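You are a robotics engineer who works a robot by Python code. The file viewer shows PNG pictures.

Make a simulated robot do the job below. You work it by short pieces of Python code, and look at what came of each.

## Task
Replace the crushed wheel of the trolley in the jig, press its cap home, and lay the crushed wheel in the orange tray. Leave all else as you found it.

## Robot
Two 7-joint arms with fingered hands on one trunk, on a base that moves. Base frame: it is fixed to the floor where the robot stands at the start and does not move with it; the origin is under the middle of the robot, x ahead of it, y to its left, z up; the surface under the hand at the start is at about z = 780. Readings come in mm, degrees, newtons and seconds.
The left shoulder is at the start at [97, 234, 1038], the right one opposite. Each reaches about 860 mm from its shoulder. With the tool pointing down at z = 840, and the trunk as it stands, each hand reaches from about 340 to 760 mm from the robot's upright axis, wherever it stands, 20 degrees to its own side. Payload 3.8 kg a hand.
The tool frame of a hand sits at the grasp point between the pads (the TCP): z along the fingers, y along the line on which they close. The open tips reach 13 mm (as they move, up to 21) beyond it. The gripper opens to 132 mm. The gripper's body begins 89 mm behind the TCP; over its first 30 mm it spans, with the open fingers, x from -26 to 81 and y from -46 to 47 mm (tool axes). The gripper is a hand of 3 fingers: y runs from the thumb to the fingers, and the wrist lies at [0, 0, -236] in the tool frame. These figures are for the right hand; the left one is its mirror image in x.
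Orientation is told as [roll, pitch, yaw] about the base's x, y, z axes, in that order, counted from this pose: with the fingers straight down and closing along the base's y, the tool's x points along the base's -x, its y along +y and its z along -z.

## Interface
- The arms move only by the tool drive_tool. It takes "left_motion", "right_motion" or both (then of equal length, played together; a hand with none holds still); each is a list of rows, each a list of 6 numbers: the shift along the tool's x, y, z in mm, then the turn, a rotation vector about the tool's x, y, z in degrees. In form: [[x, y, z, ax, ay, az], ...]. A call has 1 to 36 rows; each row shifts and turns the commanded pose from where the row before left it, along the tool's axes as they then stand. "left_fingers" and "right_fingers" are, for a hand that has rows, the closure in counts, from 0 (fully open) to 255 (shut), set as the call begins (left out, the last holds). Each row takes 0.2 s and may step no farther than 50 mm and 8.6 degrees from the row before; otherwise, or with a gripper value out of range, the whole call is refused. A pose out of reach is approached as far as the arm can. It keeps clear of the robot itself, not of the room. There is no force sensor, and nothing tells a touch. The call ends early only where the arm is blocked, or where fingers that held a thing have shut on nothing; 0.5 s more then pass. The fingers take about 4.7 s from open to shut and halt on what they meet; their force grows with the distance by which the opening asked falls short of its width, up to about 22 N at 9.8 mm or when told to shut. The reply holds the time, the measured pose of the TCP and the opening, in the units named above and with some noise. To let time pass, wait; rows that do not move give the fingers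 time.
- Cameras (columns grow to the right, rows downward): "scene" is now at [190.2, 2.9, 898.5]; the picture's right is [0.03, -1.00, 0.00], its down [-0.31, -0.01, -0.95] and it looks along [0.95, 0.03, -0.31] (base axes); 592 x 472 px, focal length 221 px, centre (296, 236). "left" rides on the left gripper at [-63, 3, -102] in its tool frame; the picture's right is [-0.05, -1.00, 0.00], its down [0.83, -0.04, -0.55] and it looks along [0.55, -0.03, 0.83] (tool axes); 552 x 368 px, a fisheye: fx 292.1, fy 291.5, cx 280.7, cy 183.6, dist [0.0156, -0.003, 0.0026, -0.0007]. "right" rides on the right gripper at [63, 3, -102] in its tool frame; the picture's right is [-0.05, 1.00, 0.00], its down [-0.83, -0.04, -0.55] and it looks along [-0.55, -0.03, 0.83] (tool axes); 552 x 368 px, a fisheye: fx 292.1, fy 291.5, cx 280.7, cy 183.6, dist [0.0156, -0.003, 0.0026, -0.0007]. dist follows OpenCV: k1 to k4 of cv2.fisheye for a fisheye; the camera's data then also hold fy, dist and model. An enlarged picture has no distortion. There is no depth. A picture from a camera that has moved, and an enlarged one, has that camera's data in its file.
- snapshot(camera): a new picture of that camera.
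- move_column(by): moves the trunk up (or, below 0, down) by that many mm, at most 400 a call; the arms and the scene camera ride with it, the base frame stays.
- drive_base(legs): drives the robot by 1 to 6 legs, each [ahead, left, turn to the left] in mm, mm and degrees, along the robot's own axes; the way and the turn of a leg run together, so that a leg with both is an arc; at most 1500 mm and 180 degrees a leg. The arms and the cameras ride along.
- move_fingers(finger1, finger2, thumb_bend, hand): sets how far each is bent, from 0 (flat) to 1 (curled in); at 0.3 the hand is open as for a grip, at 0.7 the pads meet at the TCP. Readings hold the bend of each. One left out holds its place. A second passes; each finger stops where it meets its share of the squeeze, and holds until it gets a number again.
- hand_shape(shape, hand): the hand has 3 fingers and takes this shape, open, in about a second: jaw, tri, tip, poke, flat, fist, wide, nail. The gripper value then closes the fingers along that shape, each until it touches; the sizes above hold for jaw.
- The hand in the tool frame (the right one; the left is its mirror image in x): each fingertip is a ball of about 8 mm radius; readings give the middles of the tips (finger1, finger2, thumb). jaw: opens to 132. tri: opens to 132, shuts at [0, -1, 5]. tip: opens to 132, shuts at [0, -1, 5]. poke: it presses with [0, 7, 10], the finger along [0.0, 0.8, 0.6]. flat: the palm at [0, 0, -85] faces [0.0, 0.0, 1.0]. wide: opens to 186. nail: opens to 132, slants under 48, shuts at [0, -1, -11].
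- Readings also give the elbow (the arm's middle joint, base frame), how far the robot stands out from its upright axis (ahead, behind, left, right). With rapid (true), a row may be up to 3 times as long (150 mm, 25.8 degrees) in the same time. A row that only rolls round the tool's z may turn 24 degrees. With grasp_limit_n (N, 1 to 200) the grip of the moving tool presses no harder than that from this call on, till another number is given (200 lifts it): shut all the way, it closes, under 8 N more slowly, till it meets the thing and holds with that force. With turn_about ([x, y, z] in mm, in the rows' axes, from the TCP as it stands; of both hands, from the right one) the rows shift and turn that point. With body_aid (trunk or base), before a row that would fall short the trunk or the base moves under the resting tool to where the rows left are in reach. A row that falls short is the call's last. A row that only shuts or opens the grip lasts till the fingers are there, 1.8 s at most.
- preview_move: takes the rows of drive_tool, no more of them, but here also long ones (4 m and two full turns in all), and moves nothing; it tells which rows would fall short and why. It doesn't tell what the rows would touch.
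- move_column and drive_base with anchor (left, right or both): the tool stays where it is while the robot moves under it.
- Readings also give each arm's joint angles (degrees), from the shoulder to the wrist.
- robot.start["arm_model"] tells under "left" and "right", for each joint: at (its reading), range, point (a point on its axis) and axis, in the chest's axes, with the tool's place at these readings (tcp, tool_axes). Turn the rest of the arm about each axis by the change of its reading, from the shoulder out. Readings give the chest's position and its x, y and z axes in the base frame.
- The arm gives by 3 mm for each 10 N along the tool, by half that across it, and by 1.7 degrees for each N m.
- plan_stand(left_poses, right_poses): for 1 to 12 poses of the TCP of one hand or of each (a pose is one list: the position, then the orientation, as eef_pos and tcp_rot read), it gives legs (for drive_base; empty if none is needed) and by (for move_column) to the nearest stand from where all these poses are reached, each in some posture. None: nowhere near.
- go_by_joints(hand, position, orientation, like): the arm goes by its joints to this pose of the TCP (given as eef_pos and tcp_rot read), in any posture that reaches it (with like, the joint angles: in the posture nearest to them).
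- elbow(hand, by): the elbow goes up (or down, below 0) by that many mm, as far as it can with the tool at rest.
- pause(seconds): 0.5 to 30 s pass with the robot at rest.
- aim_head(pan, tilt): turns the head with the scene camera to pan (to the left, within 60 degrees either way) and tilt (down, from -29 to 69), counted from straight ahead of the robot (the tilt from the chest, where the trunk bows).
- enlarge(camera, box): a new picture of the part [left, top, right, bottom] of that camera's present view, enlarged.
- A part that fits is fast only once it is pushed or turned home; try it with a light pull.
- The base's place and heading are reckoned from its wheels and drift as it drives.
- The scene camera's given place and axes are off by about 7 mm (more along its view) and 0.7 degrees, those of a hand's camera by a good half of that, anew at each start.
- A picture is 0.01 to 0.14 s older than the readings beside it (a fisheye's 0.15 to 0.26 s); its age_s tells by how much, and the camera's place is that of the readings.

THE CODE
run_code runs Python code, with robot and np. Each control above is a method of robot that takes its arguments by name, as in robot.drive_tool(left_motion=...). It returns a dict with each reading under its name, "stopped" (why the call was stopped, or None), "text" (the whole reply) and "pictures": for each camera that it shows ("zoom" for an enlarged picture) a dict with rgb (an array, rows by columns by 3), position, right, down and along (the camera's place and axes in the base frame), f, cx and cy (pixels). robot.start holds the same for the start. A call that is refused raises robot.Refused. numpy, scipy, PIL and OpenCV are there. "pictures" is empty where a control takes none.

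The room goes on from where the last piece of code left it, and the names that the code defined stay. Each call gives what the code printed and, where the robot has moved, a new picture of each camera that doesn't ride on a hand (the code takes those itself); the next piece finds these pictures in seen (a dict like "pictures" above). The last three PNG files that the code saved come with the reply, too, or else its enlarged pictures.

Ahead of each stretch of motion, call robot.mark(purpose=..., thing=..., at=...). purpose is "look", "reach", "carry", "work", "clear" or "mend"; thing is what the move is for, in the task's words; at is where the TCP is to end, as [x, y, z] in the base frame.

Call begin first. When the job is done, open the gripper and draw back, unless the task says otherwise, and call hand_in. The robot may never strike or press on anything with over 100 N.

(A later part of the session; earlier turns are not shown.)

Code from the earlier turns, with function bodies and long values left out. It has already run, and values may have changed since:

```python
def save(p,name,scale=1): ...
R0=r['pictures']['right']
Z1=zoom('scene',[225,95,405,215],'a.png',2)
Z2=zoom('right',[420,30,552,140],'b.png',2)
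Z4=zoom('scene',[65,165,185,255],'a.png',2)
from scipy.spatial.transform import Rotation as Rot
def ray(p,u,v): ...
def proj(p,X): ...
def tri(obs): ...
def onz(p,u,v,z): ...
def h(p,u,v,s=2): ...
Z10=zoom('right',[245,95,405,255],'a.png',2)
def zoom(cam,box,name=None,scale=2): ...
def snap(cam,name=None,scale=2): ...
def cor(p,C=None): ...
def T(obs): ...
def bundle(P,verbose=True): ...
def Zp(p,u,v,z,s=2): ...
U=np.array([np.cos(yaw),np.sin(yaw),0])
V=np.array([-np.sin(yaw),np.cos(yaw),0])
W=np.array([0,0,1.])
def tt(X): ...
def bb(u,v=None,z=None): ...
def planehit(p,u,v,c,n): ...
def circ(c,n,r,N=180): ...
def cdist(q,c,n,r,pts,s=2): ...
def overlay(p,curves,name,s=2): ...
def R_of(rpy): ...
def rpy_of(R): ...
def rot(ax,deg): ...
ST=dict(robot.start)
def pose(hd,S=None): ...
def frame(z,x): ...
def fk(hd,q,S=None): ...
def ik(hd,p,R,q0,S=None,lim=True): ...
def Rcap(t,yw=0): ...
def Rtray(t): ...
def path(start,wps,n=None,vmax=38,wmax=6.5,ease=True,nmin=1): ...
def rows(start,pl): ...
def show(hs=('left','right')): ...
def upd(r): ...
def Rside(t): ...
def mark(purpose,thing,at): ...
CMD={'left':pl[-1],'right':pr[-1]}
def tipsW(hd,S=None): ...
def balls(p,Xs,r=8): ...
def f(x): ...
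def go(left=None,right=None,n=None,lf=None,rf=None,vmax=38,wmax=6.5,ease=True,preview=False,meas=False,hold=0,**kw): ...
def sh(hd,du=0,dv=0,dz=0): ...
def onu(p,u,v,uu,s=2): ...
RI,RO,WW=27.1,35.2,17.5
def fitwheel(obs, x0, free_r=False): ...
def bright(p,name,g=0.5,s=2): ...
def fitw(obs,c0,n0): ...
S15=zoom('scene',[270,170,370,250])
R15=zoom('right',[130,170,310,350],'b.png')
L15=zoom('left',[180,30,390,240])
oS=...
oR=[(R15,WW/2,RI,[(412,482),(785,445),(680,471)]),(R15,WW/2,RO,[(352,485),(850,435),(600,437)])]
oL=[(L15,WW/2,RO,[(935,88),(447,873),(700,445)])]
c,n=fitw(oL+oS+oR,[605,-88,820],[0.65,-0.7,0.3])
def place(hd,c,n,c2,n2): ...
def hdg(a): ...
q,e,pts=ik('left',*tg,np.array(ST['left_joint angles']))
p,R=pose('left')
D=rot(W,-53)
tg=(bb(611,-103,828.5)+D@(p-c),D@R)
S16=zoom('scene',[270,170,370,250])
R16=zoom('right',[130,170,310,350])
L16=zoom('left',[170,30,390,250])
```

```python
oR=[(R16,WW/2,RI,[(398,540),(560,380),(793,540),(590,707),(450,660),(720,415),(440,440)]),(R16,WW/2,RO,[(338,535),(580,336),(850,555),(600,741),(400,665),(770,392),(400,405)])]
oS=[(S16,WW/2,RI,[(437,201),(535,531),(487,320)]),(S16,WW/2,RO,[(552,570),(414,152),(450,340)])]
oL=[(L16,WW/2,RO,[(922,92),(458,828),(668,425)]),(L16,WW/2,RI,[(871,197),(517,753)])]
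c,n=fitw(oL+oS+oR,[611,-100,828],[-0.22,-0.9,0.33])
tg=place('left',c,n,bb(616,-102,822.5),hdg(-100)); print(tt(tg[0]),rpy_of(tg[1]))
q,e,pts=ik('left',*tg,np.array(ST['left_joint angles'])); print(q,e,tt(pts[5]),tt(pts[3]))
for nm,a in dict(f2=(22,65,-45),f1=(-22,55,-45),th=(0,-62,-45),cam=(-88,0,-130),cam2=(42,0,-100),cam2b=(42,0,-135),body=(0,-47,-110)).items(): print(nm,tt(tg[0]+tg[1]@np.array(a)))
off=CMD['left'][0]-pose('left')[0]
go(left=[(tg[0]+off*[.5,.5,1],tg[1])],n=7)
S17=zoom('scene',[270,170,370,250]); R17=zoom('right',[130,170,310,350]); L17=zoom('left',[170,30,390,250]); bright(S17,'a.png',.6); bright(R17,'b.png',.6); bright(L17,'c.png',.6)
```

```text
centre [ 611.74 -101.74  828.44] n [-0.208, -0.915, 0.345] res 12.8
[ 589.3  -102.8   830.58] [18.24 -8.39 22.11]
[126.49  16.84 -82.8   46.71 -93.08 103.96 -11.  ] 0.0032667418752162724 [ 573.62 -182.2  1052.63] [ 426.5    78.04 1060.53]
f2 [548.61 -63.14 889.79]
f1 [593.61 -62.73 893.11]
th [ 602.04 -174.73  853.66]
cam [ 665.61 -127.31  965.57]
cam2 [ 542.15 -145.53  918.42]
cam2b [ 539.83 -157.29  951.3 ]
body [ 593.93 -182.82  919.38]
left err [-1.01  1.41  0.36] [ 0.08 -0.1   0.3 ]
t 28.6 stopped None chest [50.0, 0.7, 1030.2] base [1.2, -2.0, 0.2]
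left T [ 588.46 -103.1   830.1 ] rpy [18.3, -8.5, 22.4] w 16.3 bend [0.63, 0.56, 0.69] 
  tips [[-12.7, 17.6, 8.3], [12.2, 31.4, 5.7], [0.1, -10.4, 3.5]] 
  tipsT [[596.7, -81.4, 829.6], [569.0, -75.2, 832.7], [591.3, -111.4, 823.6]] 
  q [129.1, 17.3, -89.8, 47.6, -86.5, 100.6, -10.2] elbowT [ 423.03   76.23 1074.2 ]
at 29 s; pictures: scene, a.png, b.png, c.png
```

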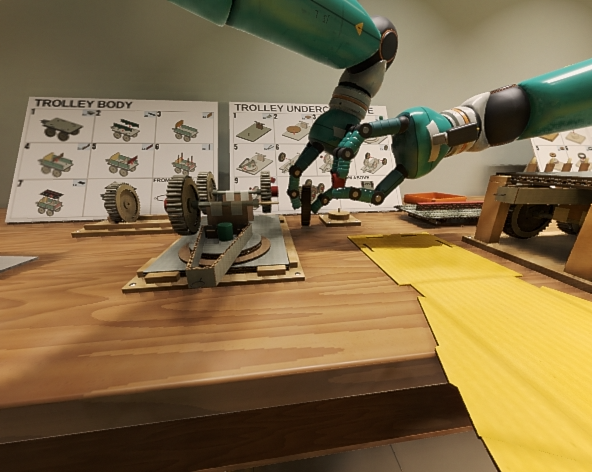

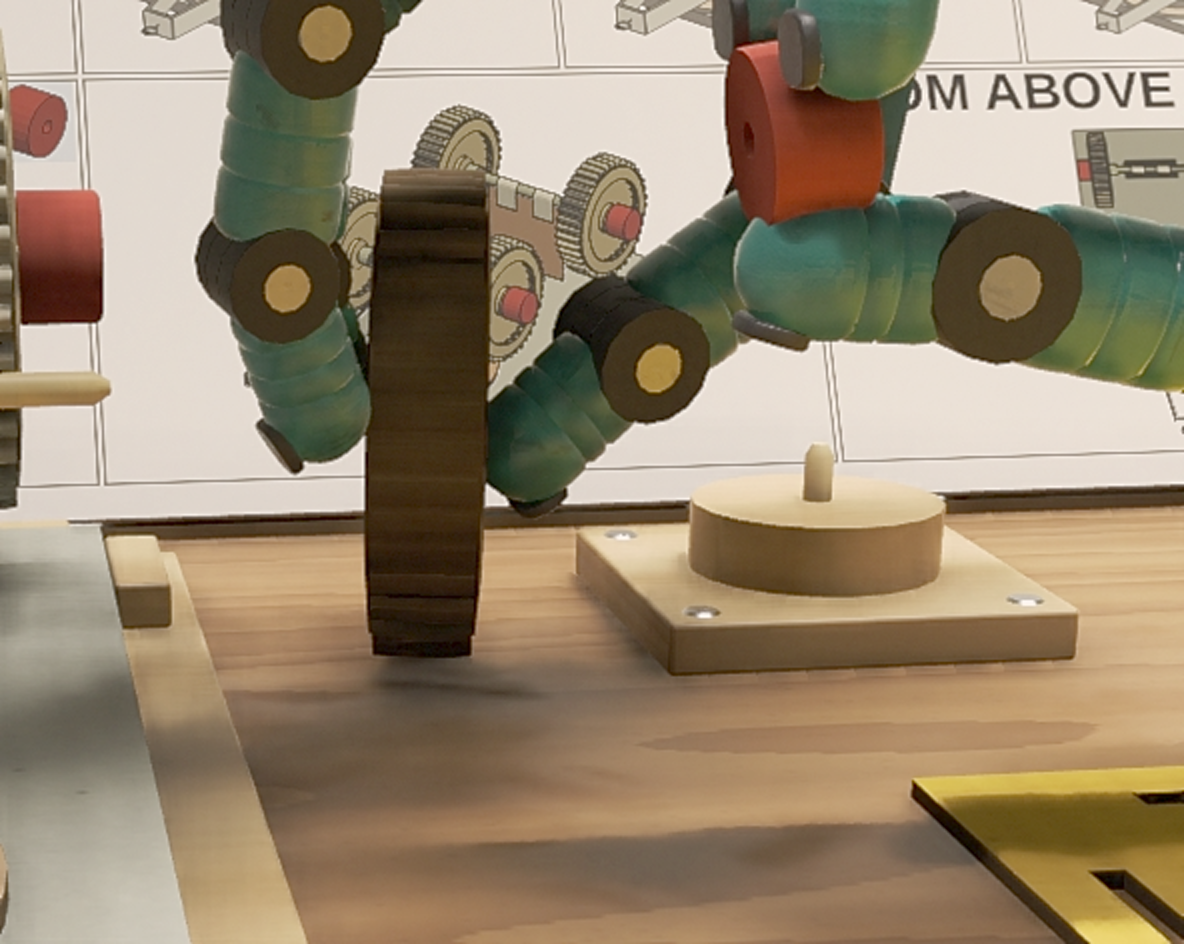

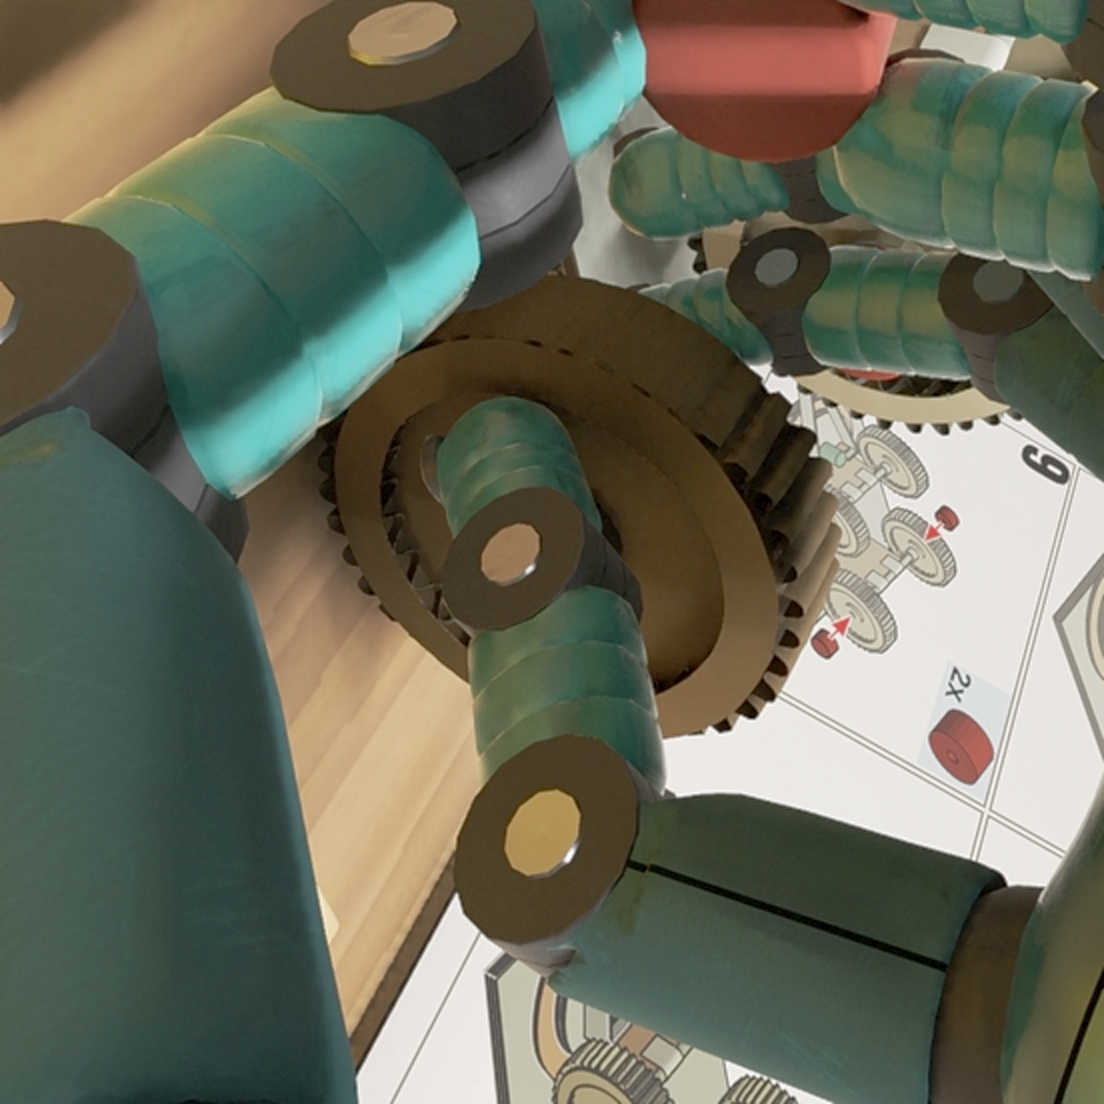

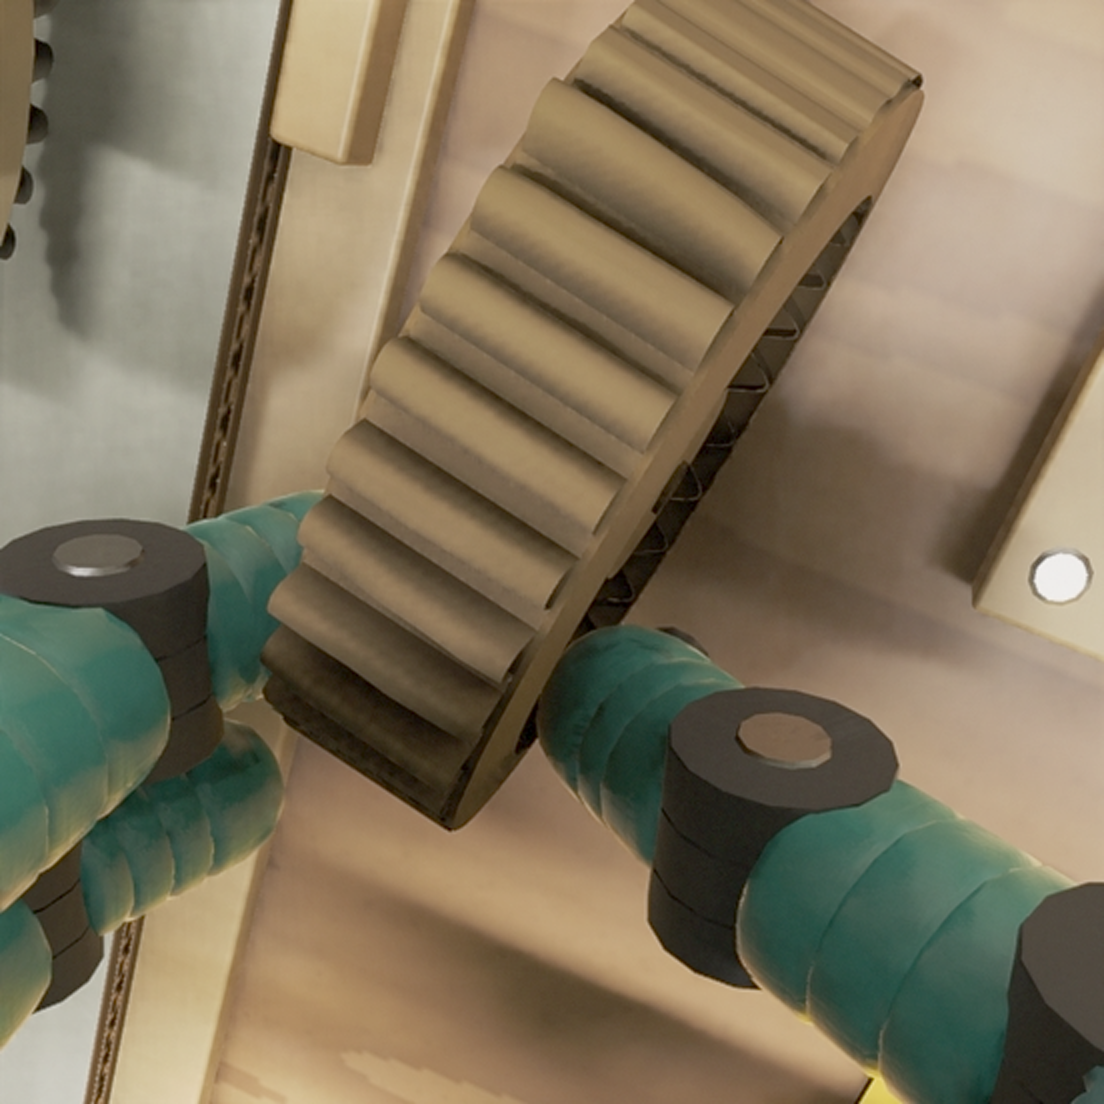

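```python
tg=sh('left',0,0,-2.0); go(left=[(tg[0],rot(hdg(-10),-1.8)@tg[1])],n=2)
mark('clear','crushed wheel',pose('left')[0]+[0,0,80])
upd(robot.move_fingers(finger1=0.56,finger2=0.55,thumb_bend=0.60,hand='left')); show(['left'])
S18=zoom('scene',[270,170,370,250]); R18=zoom('right',[130,170,310,350]); L18=snap('left'); bright(S18,'a.png',.6); bright(R18,'b.png',.6); bright(L18,'c.png',.6)
```

```text
left err [ 0.89  1.29 -1.14] [-0.16 -0.05  0.23]
t 29.4 stopped None chest [50.0, 0.9, 1030.2] base [1.2, -2.0, 0.2]
left T [ 590.37 -103.21  826.6 ] rpy [16.4, -7.7, 22.6] w 16.3 bend [0.63, 0.56, 0.69] 
  tips [[-12.7, 17.6, 8.3], [12.2, 31.4, 5.7], [0.1, -10.4, 3.5]] 
  tipsT [[598.6, -81.5, 825.3], [570.9, -75.2, 828.3], [593.1, -111.8, 820.3]] 
  q [128.6, 18.9, -88.9, 49.3, -86.1, 99.3, -9.9] elbowT [ 425.98   85.47 1075.  ]
t 30.3 stopped None chest [50.0, 0.8, 1030.2] base [1.2, -2.0, 0.2]
left T [ 590.29 -103.09  826.5 ] rpy [16.4, -7.7, 22.6] w 42.3 bend [0.56, 0.55, 0.59] 
  tips [[-11.2, 30.4, 6.5], [11.8, 32.8, 4.7], [0.5, -25.3, 4.4]] 
  tipsT [[593.7, -70.5, 830.3], [570.8, -74.0, 829.6], [596.5, -125.3, 815.2]] 
  q [128.5, 18.9, -88.9, 49.4, -86.1, 99.3, -9.8] elbowT [ 425.98   85.47 1075.  ]
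at 30 s; pictures: scene, a.png, b.png, c.png
```

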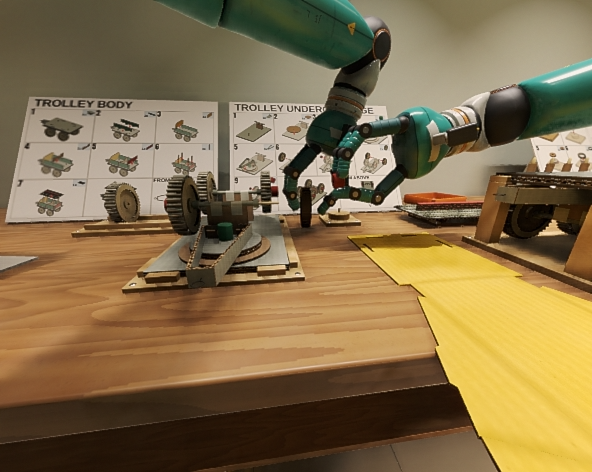

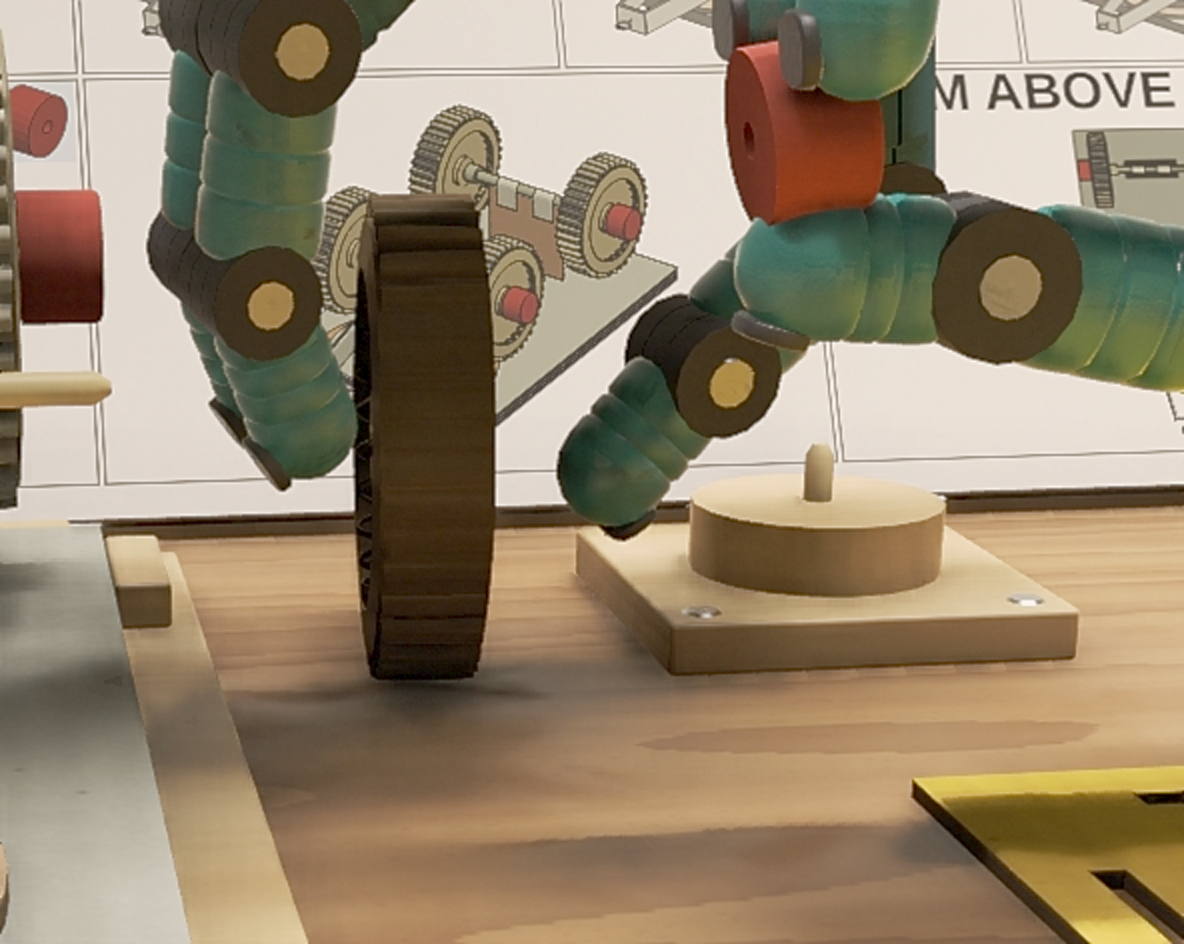

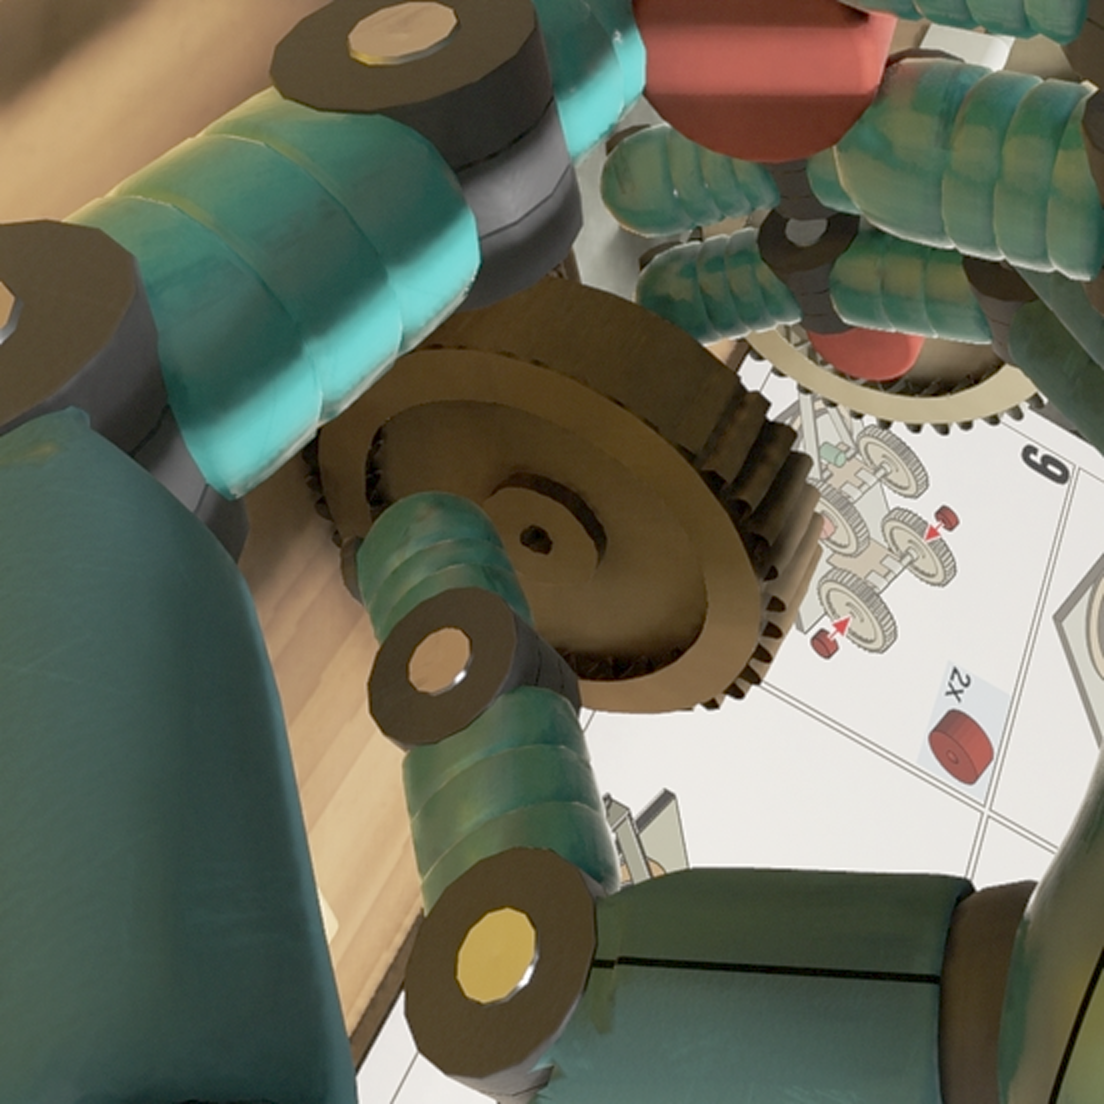

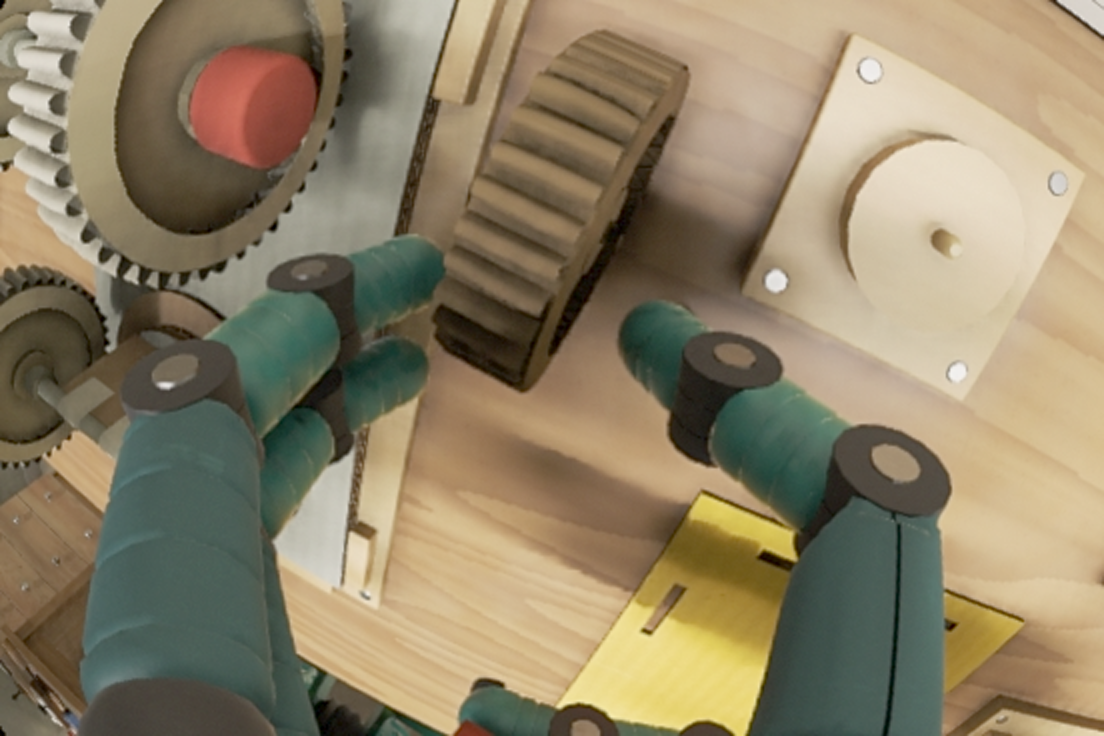

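```python
oS=[(Z4,-WW/2,RI,[(605,264),(538,370),(720,440),(648,557),(572,490),(690,330)]),(Z4,-WW/2,RO,[(595,217),(505,365),(740,440),(540,510)]),(Z4,-6.5,0,[(626,408)])]
oR=[(Z2,-WW/2,RI,[(1040,893),(915,990),(1000,1078)]),(Z2,-WW/2,RO,[(1045,866),(886,985)]),(Z2,-6.5,0,[(1020,987)])]
cs_,ns_=fitw(oS+oR,[646,233,826],[0,1,0])
Sx=snap('scene')
print('board bottom',tt(Zp(Z4,0,588,782)),tt(Zp(Z4,400,572,782)),tt(Zp(Z10,1100,782,782)))
X,e=T([h(Z1,1057,150),h(R0,516,690)]); print(tt(X),e)
X,e=T([h(Z1,956,808),h(Z10,354,957)]); print('ring on board',tt(X),e)
print('rack',tt(Zp(Z4,130,682,788)),tt(Zp(Z2,631,889,788)),tt(Zp(Z4,414,574,788)))
S19=zoom('scene',[0,85,230,269],'a.png')
```

```text
centre [644.72 232.53 826.21] n [-0.006, 1.0, 0.008] res 12.8
board bottom [696.61 381.96 782.  ] [702.6 310.4 782. ] [710.14 -87.42 782.  ]
[ 691.31 -303.43 1006.58] [25.92 25.92]
ring on board [ 712.96 -278.15  799.54] [0.1 0.1]
rack [603.38 289.46 788.  ] [607.9  132.77 788.  ] [676.01 289.87 788.  ]
at 30 s; pictures: a.png
```

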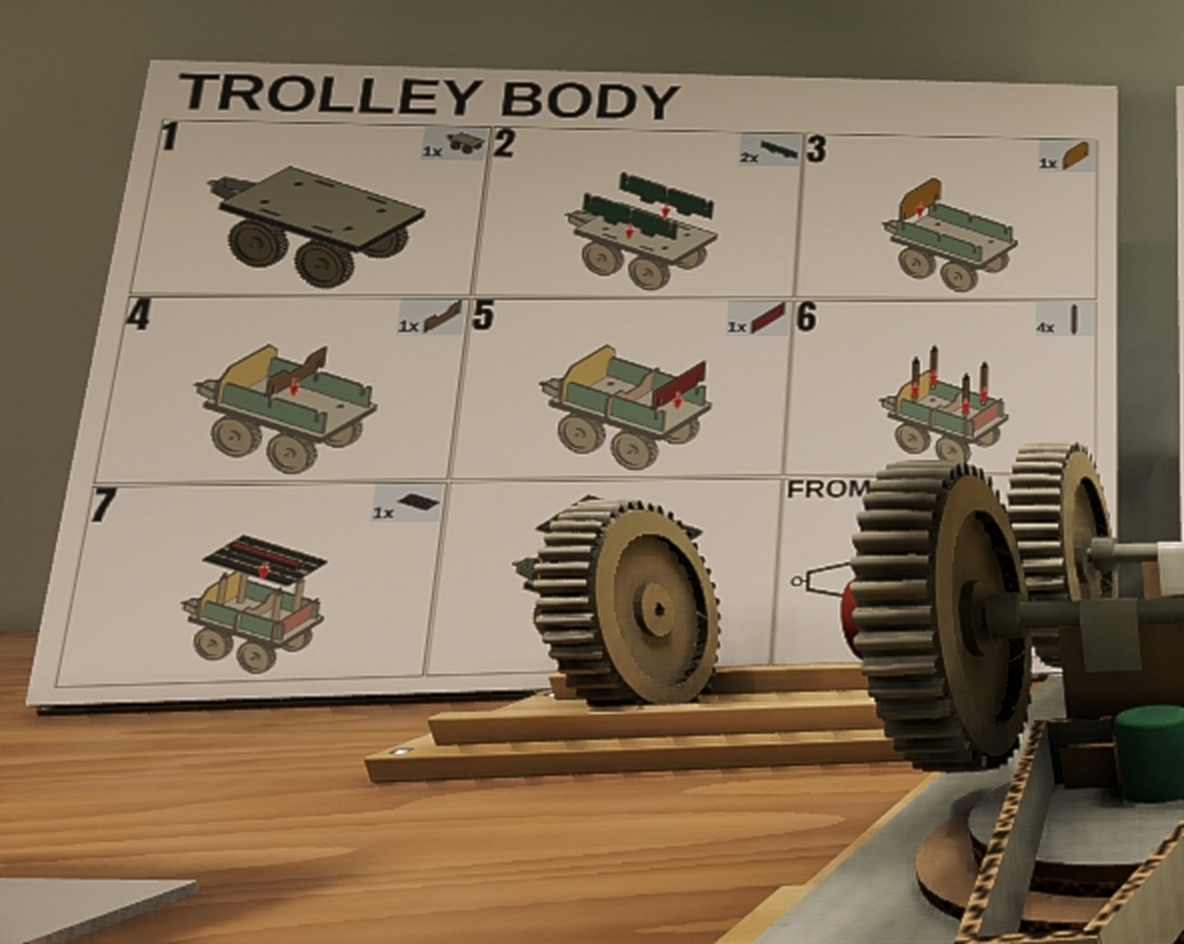

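```python
def onv(p,u,v,vv,s=2): return tt(planehit(cor(p),u/s,v/s,bb(0,vv,0),V))
b=onu(S19,27,703,702); print(b,onv(S19,150,60,b[1])); b=tt(Zp(Z10,38,967,785)); print(b,onv(Z1,1057,150,b[1]))
RLf=frame(-W,-U); print(rpy_of(RLf))
p,R=CMD['left']
wp=[(p+bb(0,0,62),R),(bb(600,-60,925),rot(U,8)@rot(W,6)@RLf),(bb(625,130,925),RLf),(bb(645,232.5,893),RLf)]
go(left=wp,preview=True,vmax=32)
```

```text
[702.   492.38 783.1 ] [ 845.1   492.38 1034.59]
[ 712.54 -363.37  785.  ] [ 865.23 -363.37 1048.92]
[0.  0.  9.4]
18 every row is in reach
left fingertips at the last pose, as now bent (base frame): [[604.0, 368.0, 886.0], [580.0, 367.0, 887.0], [601.0, 310.0, 888.0]]
at 30 s; pictures: scene
```

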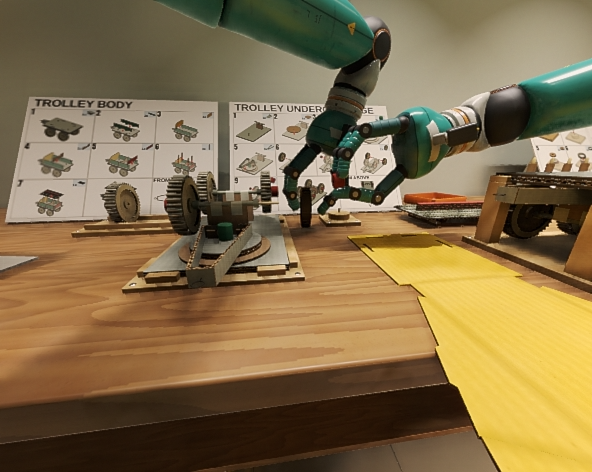

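```python
wp[0]=(p+bb(1,0,62),rot(hdg(-10),-5)@R)
mark('reach','spare wheel',bb(645,232.5,851))
go(left=wp,vmax=32,lf=168)
S20=zoom('scene',[65,140,185,236],'a.png'); L20=zoom('left',[170,0,390,220],'b.png'); R20=zoom('right',[180,40,340,200],'c.png')
```

```text
left err [ 0.08  2.09 -1.1 ] [ 0.1 -0.2  0.1]
t 34.4 stopped None chest [50.7, -0.1, 1031.2] base [1.2, -2.0, 0.2]
left T [645.08 234.59 891.9 ] rpy [0.1, -0.2, 9.5] w 44.7 bend [0.56, 0.56, 0.56] 
  tips [[-11.7, 31.1, 5.8], [12.4, 31.0, 5.4], [0.3, -31.6, 3.8]] 
  tipsT [[656.7, 265.7, 886.2], [632.6, 265.6, 886.5], [644.8, 203.0, 888.0]] 
  q [119.8, 76.4, -79.2, 78.1, -78.9, 93.8, -51.4] elbowT [ 396.12  395.51 1102.2 ]
at 34 s; pictures: scene, a.png, b.png, c.png
```

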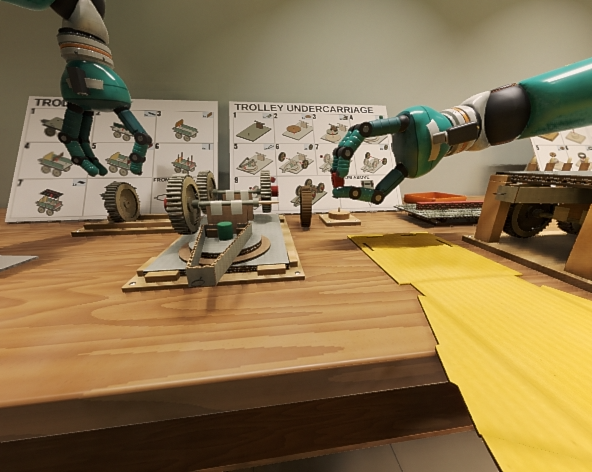

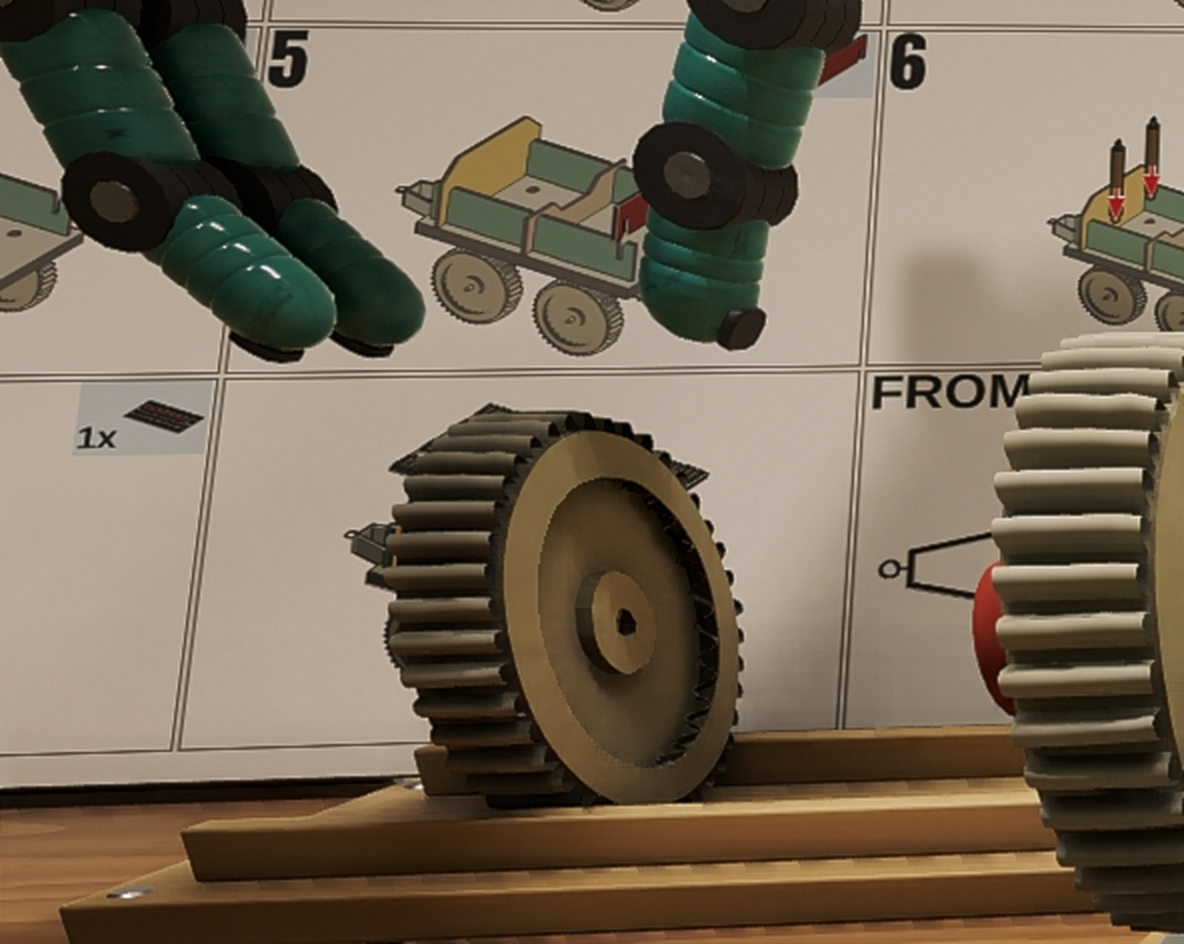

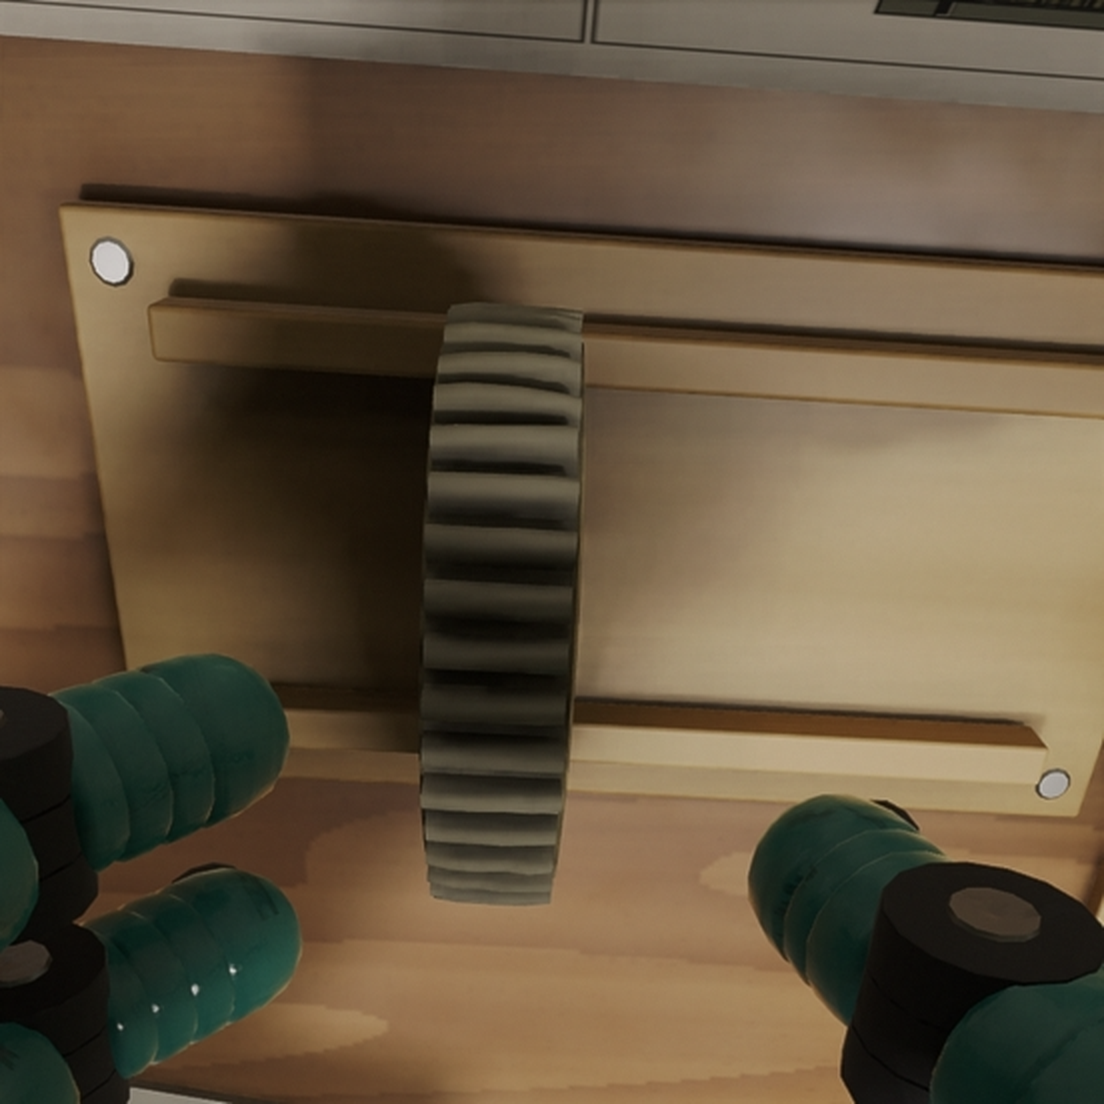

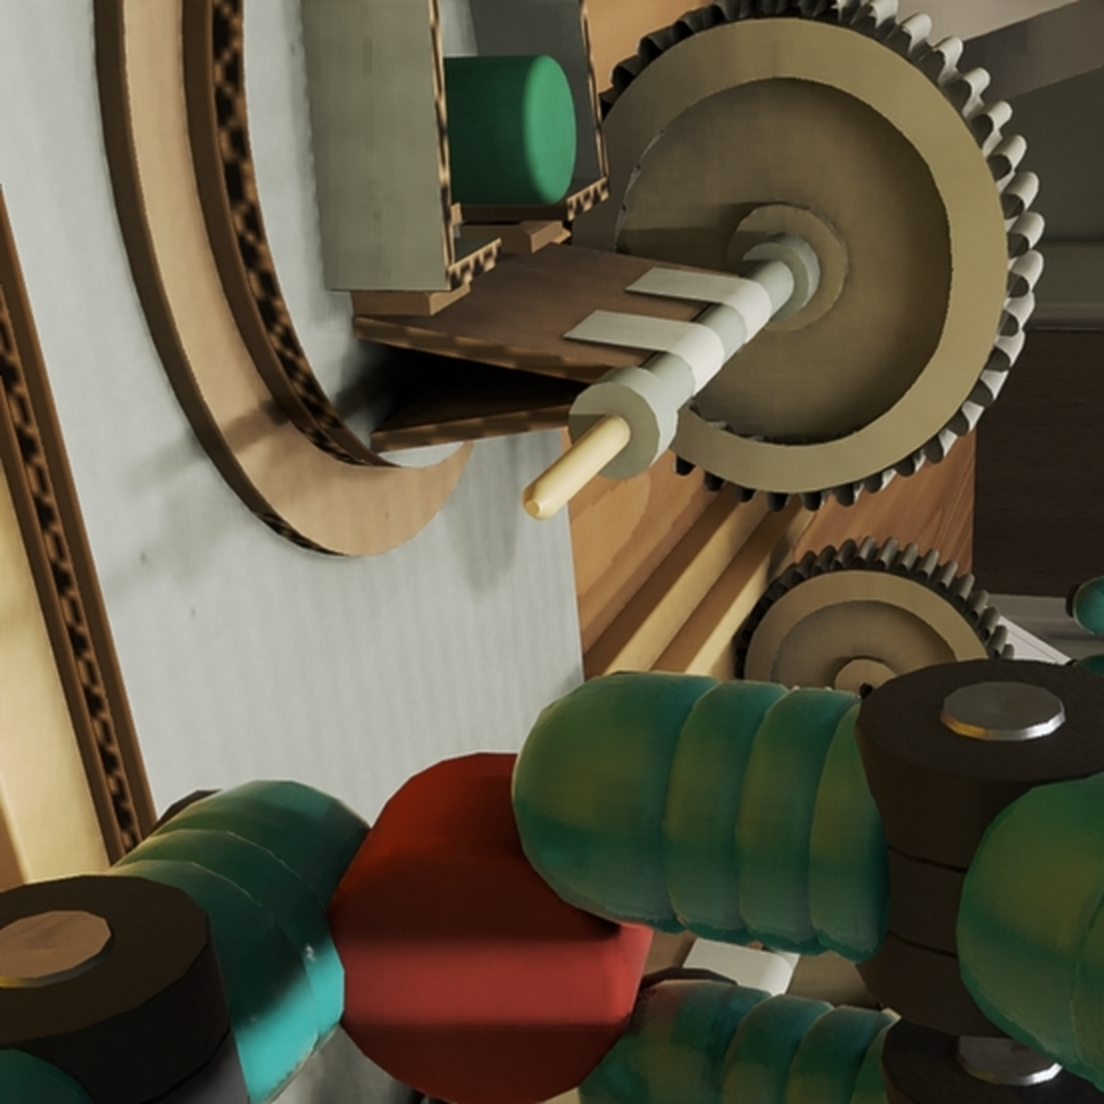

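```python
oL=[(L20,-WW/2,RO,[(585,370),(579,600),(571,750),(560,850)]),(L20,8.2,38.7,[(447,312),(432,430),(424,540),(421,680),(421,790),(432,897)]),(L20,0,38.7,[(515,305),(490,904)])]
oS=[(S20,-WW/2,RI,[(605,478),(538,585),(720,655),(648,768),(572,704),(690,544)]),(S20,-6.5,0,[(626,622)])]
fitw(oL,[646,233,826],[0,1,0]); cs_,ns_=fitw(oL+oS,[646,233,826],[0,1,0])
overlay(L20,[circ(cs_-ns_*WW/2,ns_,RO),circ(cs_+ns_*8.2,ns_,38.7)]+balls(L20,tipsW('left'),7.5),'a.png')
overlay(S20,[circ(cs_-ns_*WW/2,ns_,RO),circ(cs_+ns_*8.2,ns_,38.7)]+balls(S20,tipsW('left'),7.5),'b.png')
```

```text
centre [648.46 236.25 829.78] n [-0.003, 1.0, -0.009] res 3.8
centre [647.91 235.38 825.67] n [-0.017, 0.999, -0.045] res 15.2
at 34 s; pictures: a.png, b.png
```

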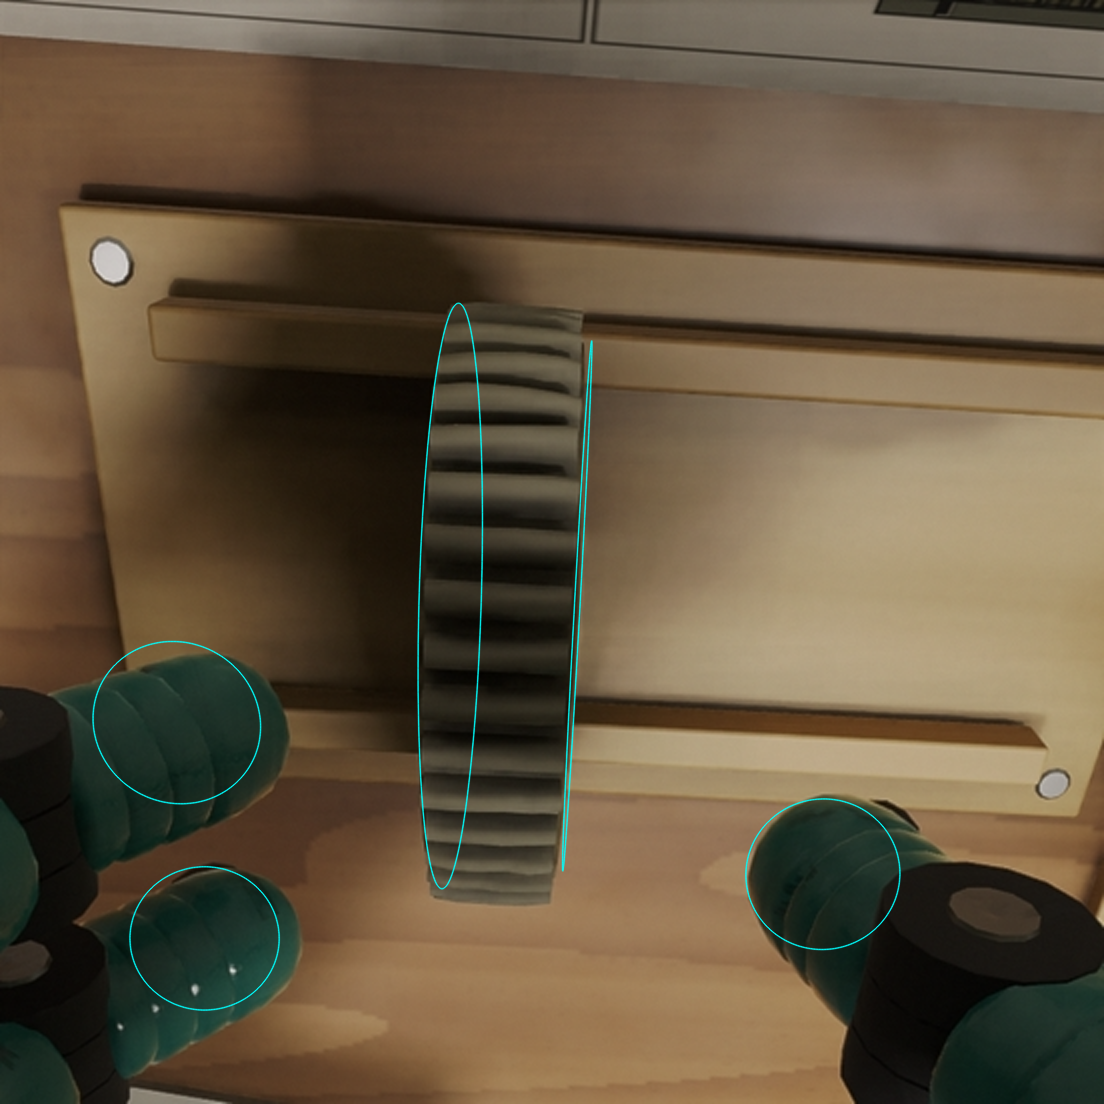

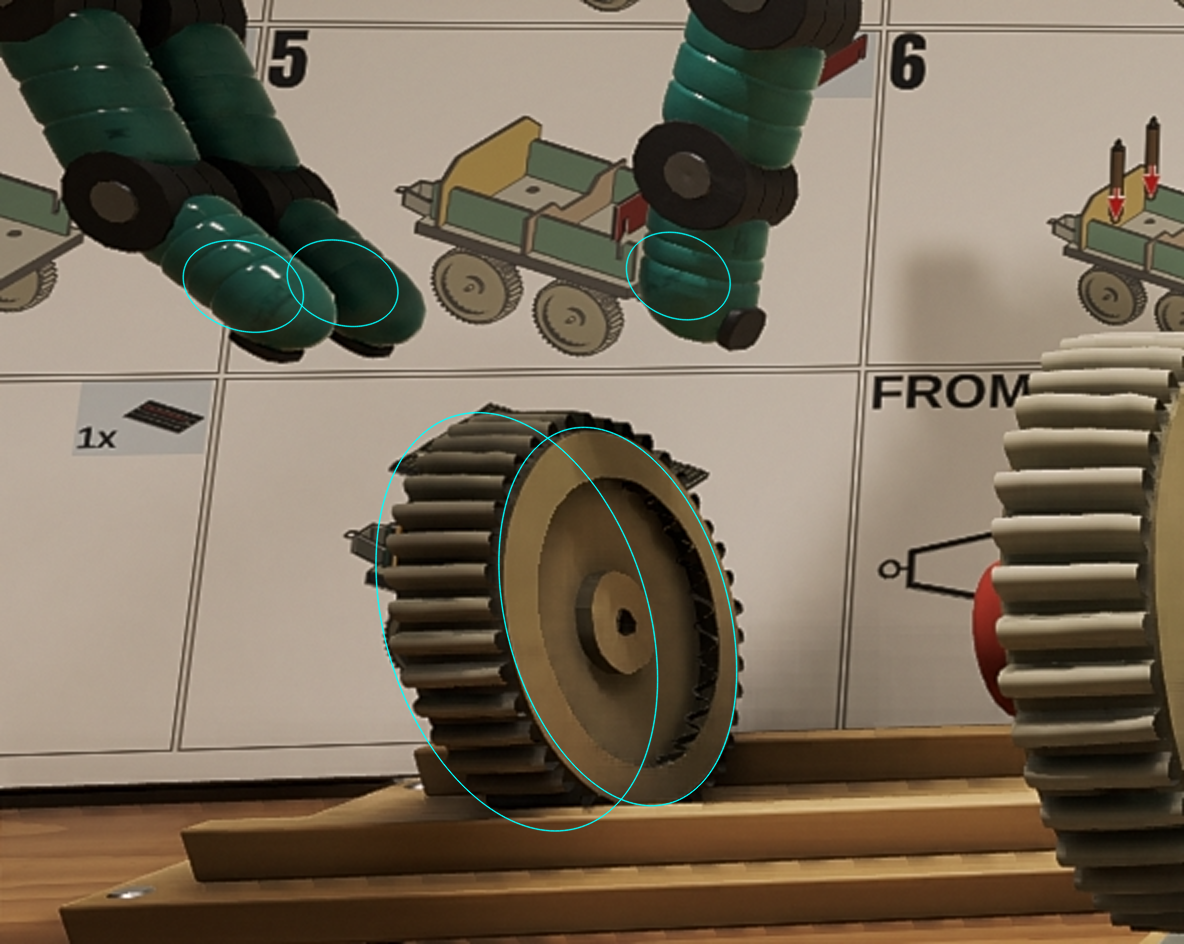

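```python
go(left=[sh('left',3,2.5,-38)],n=6,lf=190)
S21=zoom('scene',[65,140,185,236],'a.png'); L21=zoom('left',[150,30,410,290],'b.png')
```

```text
left err [-1.68  1.01 -0.7 ] [ 0.1 -0.2  0.1]
t 35.8 stopped None chest [50.7, -0.1, 1031.2] base [1.2, -2.0, 0.2]
left T [646.32 236.01 854.3 ] rpy [0.1, -0.2, 9.5] w 32.6 bend [0.6, 0.6, 0.6] 
  tips [[-12.3, 25.5, 5.2], [11.4, 25.2, 4.6], [0.0, -26.6, 3.7]] 
  tipsT [[658.6, 261.5, 849.2], [634.9, 261.2, 849.7], [646.4, 209.4, 850.6]] 
  q [115.8, 76.4, -79.6, 79.3, -80.1, 89.6, -51.3] elbowT [ 395.65  400.05 1090.8 ]
at 36 s; pictures: scene, a.png, b.png
```

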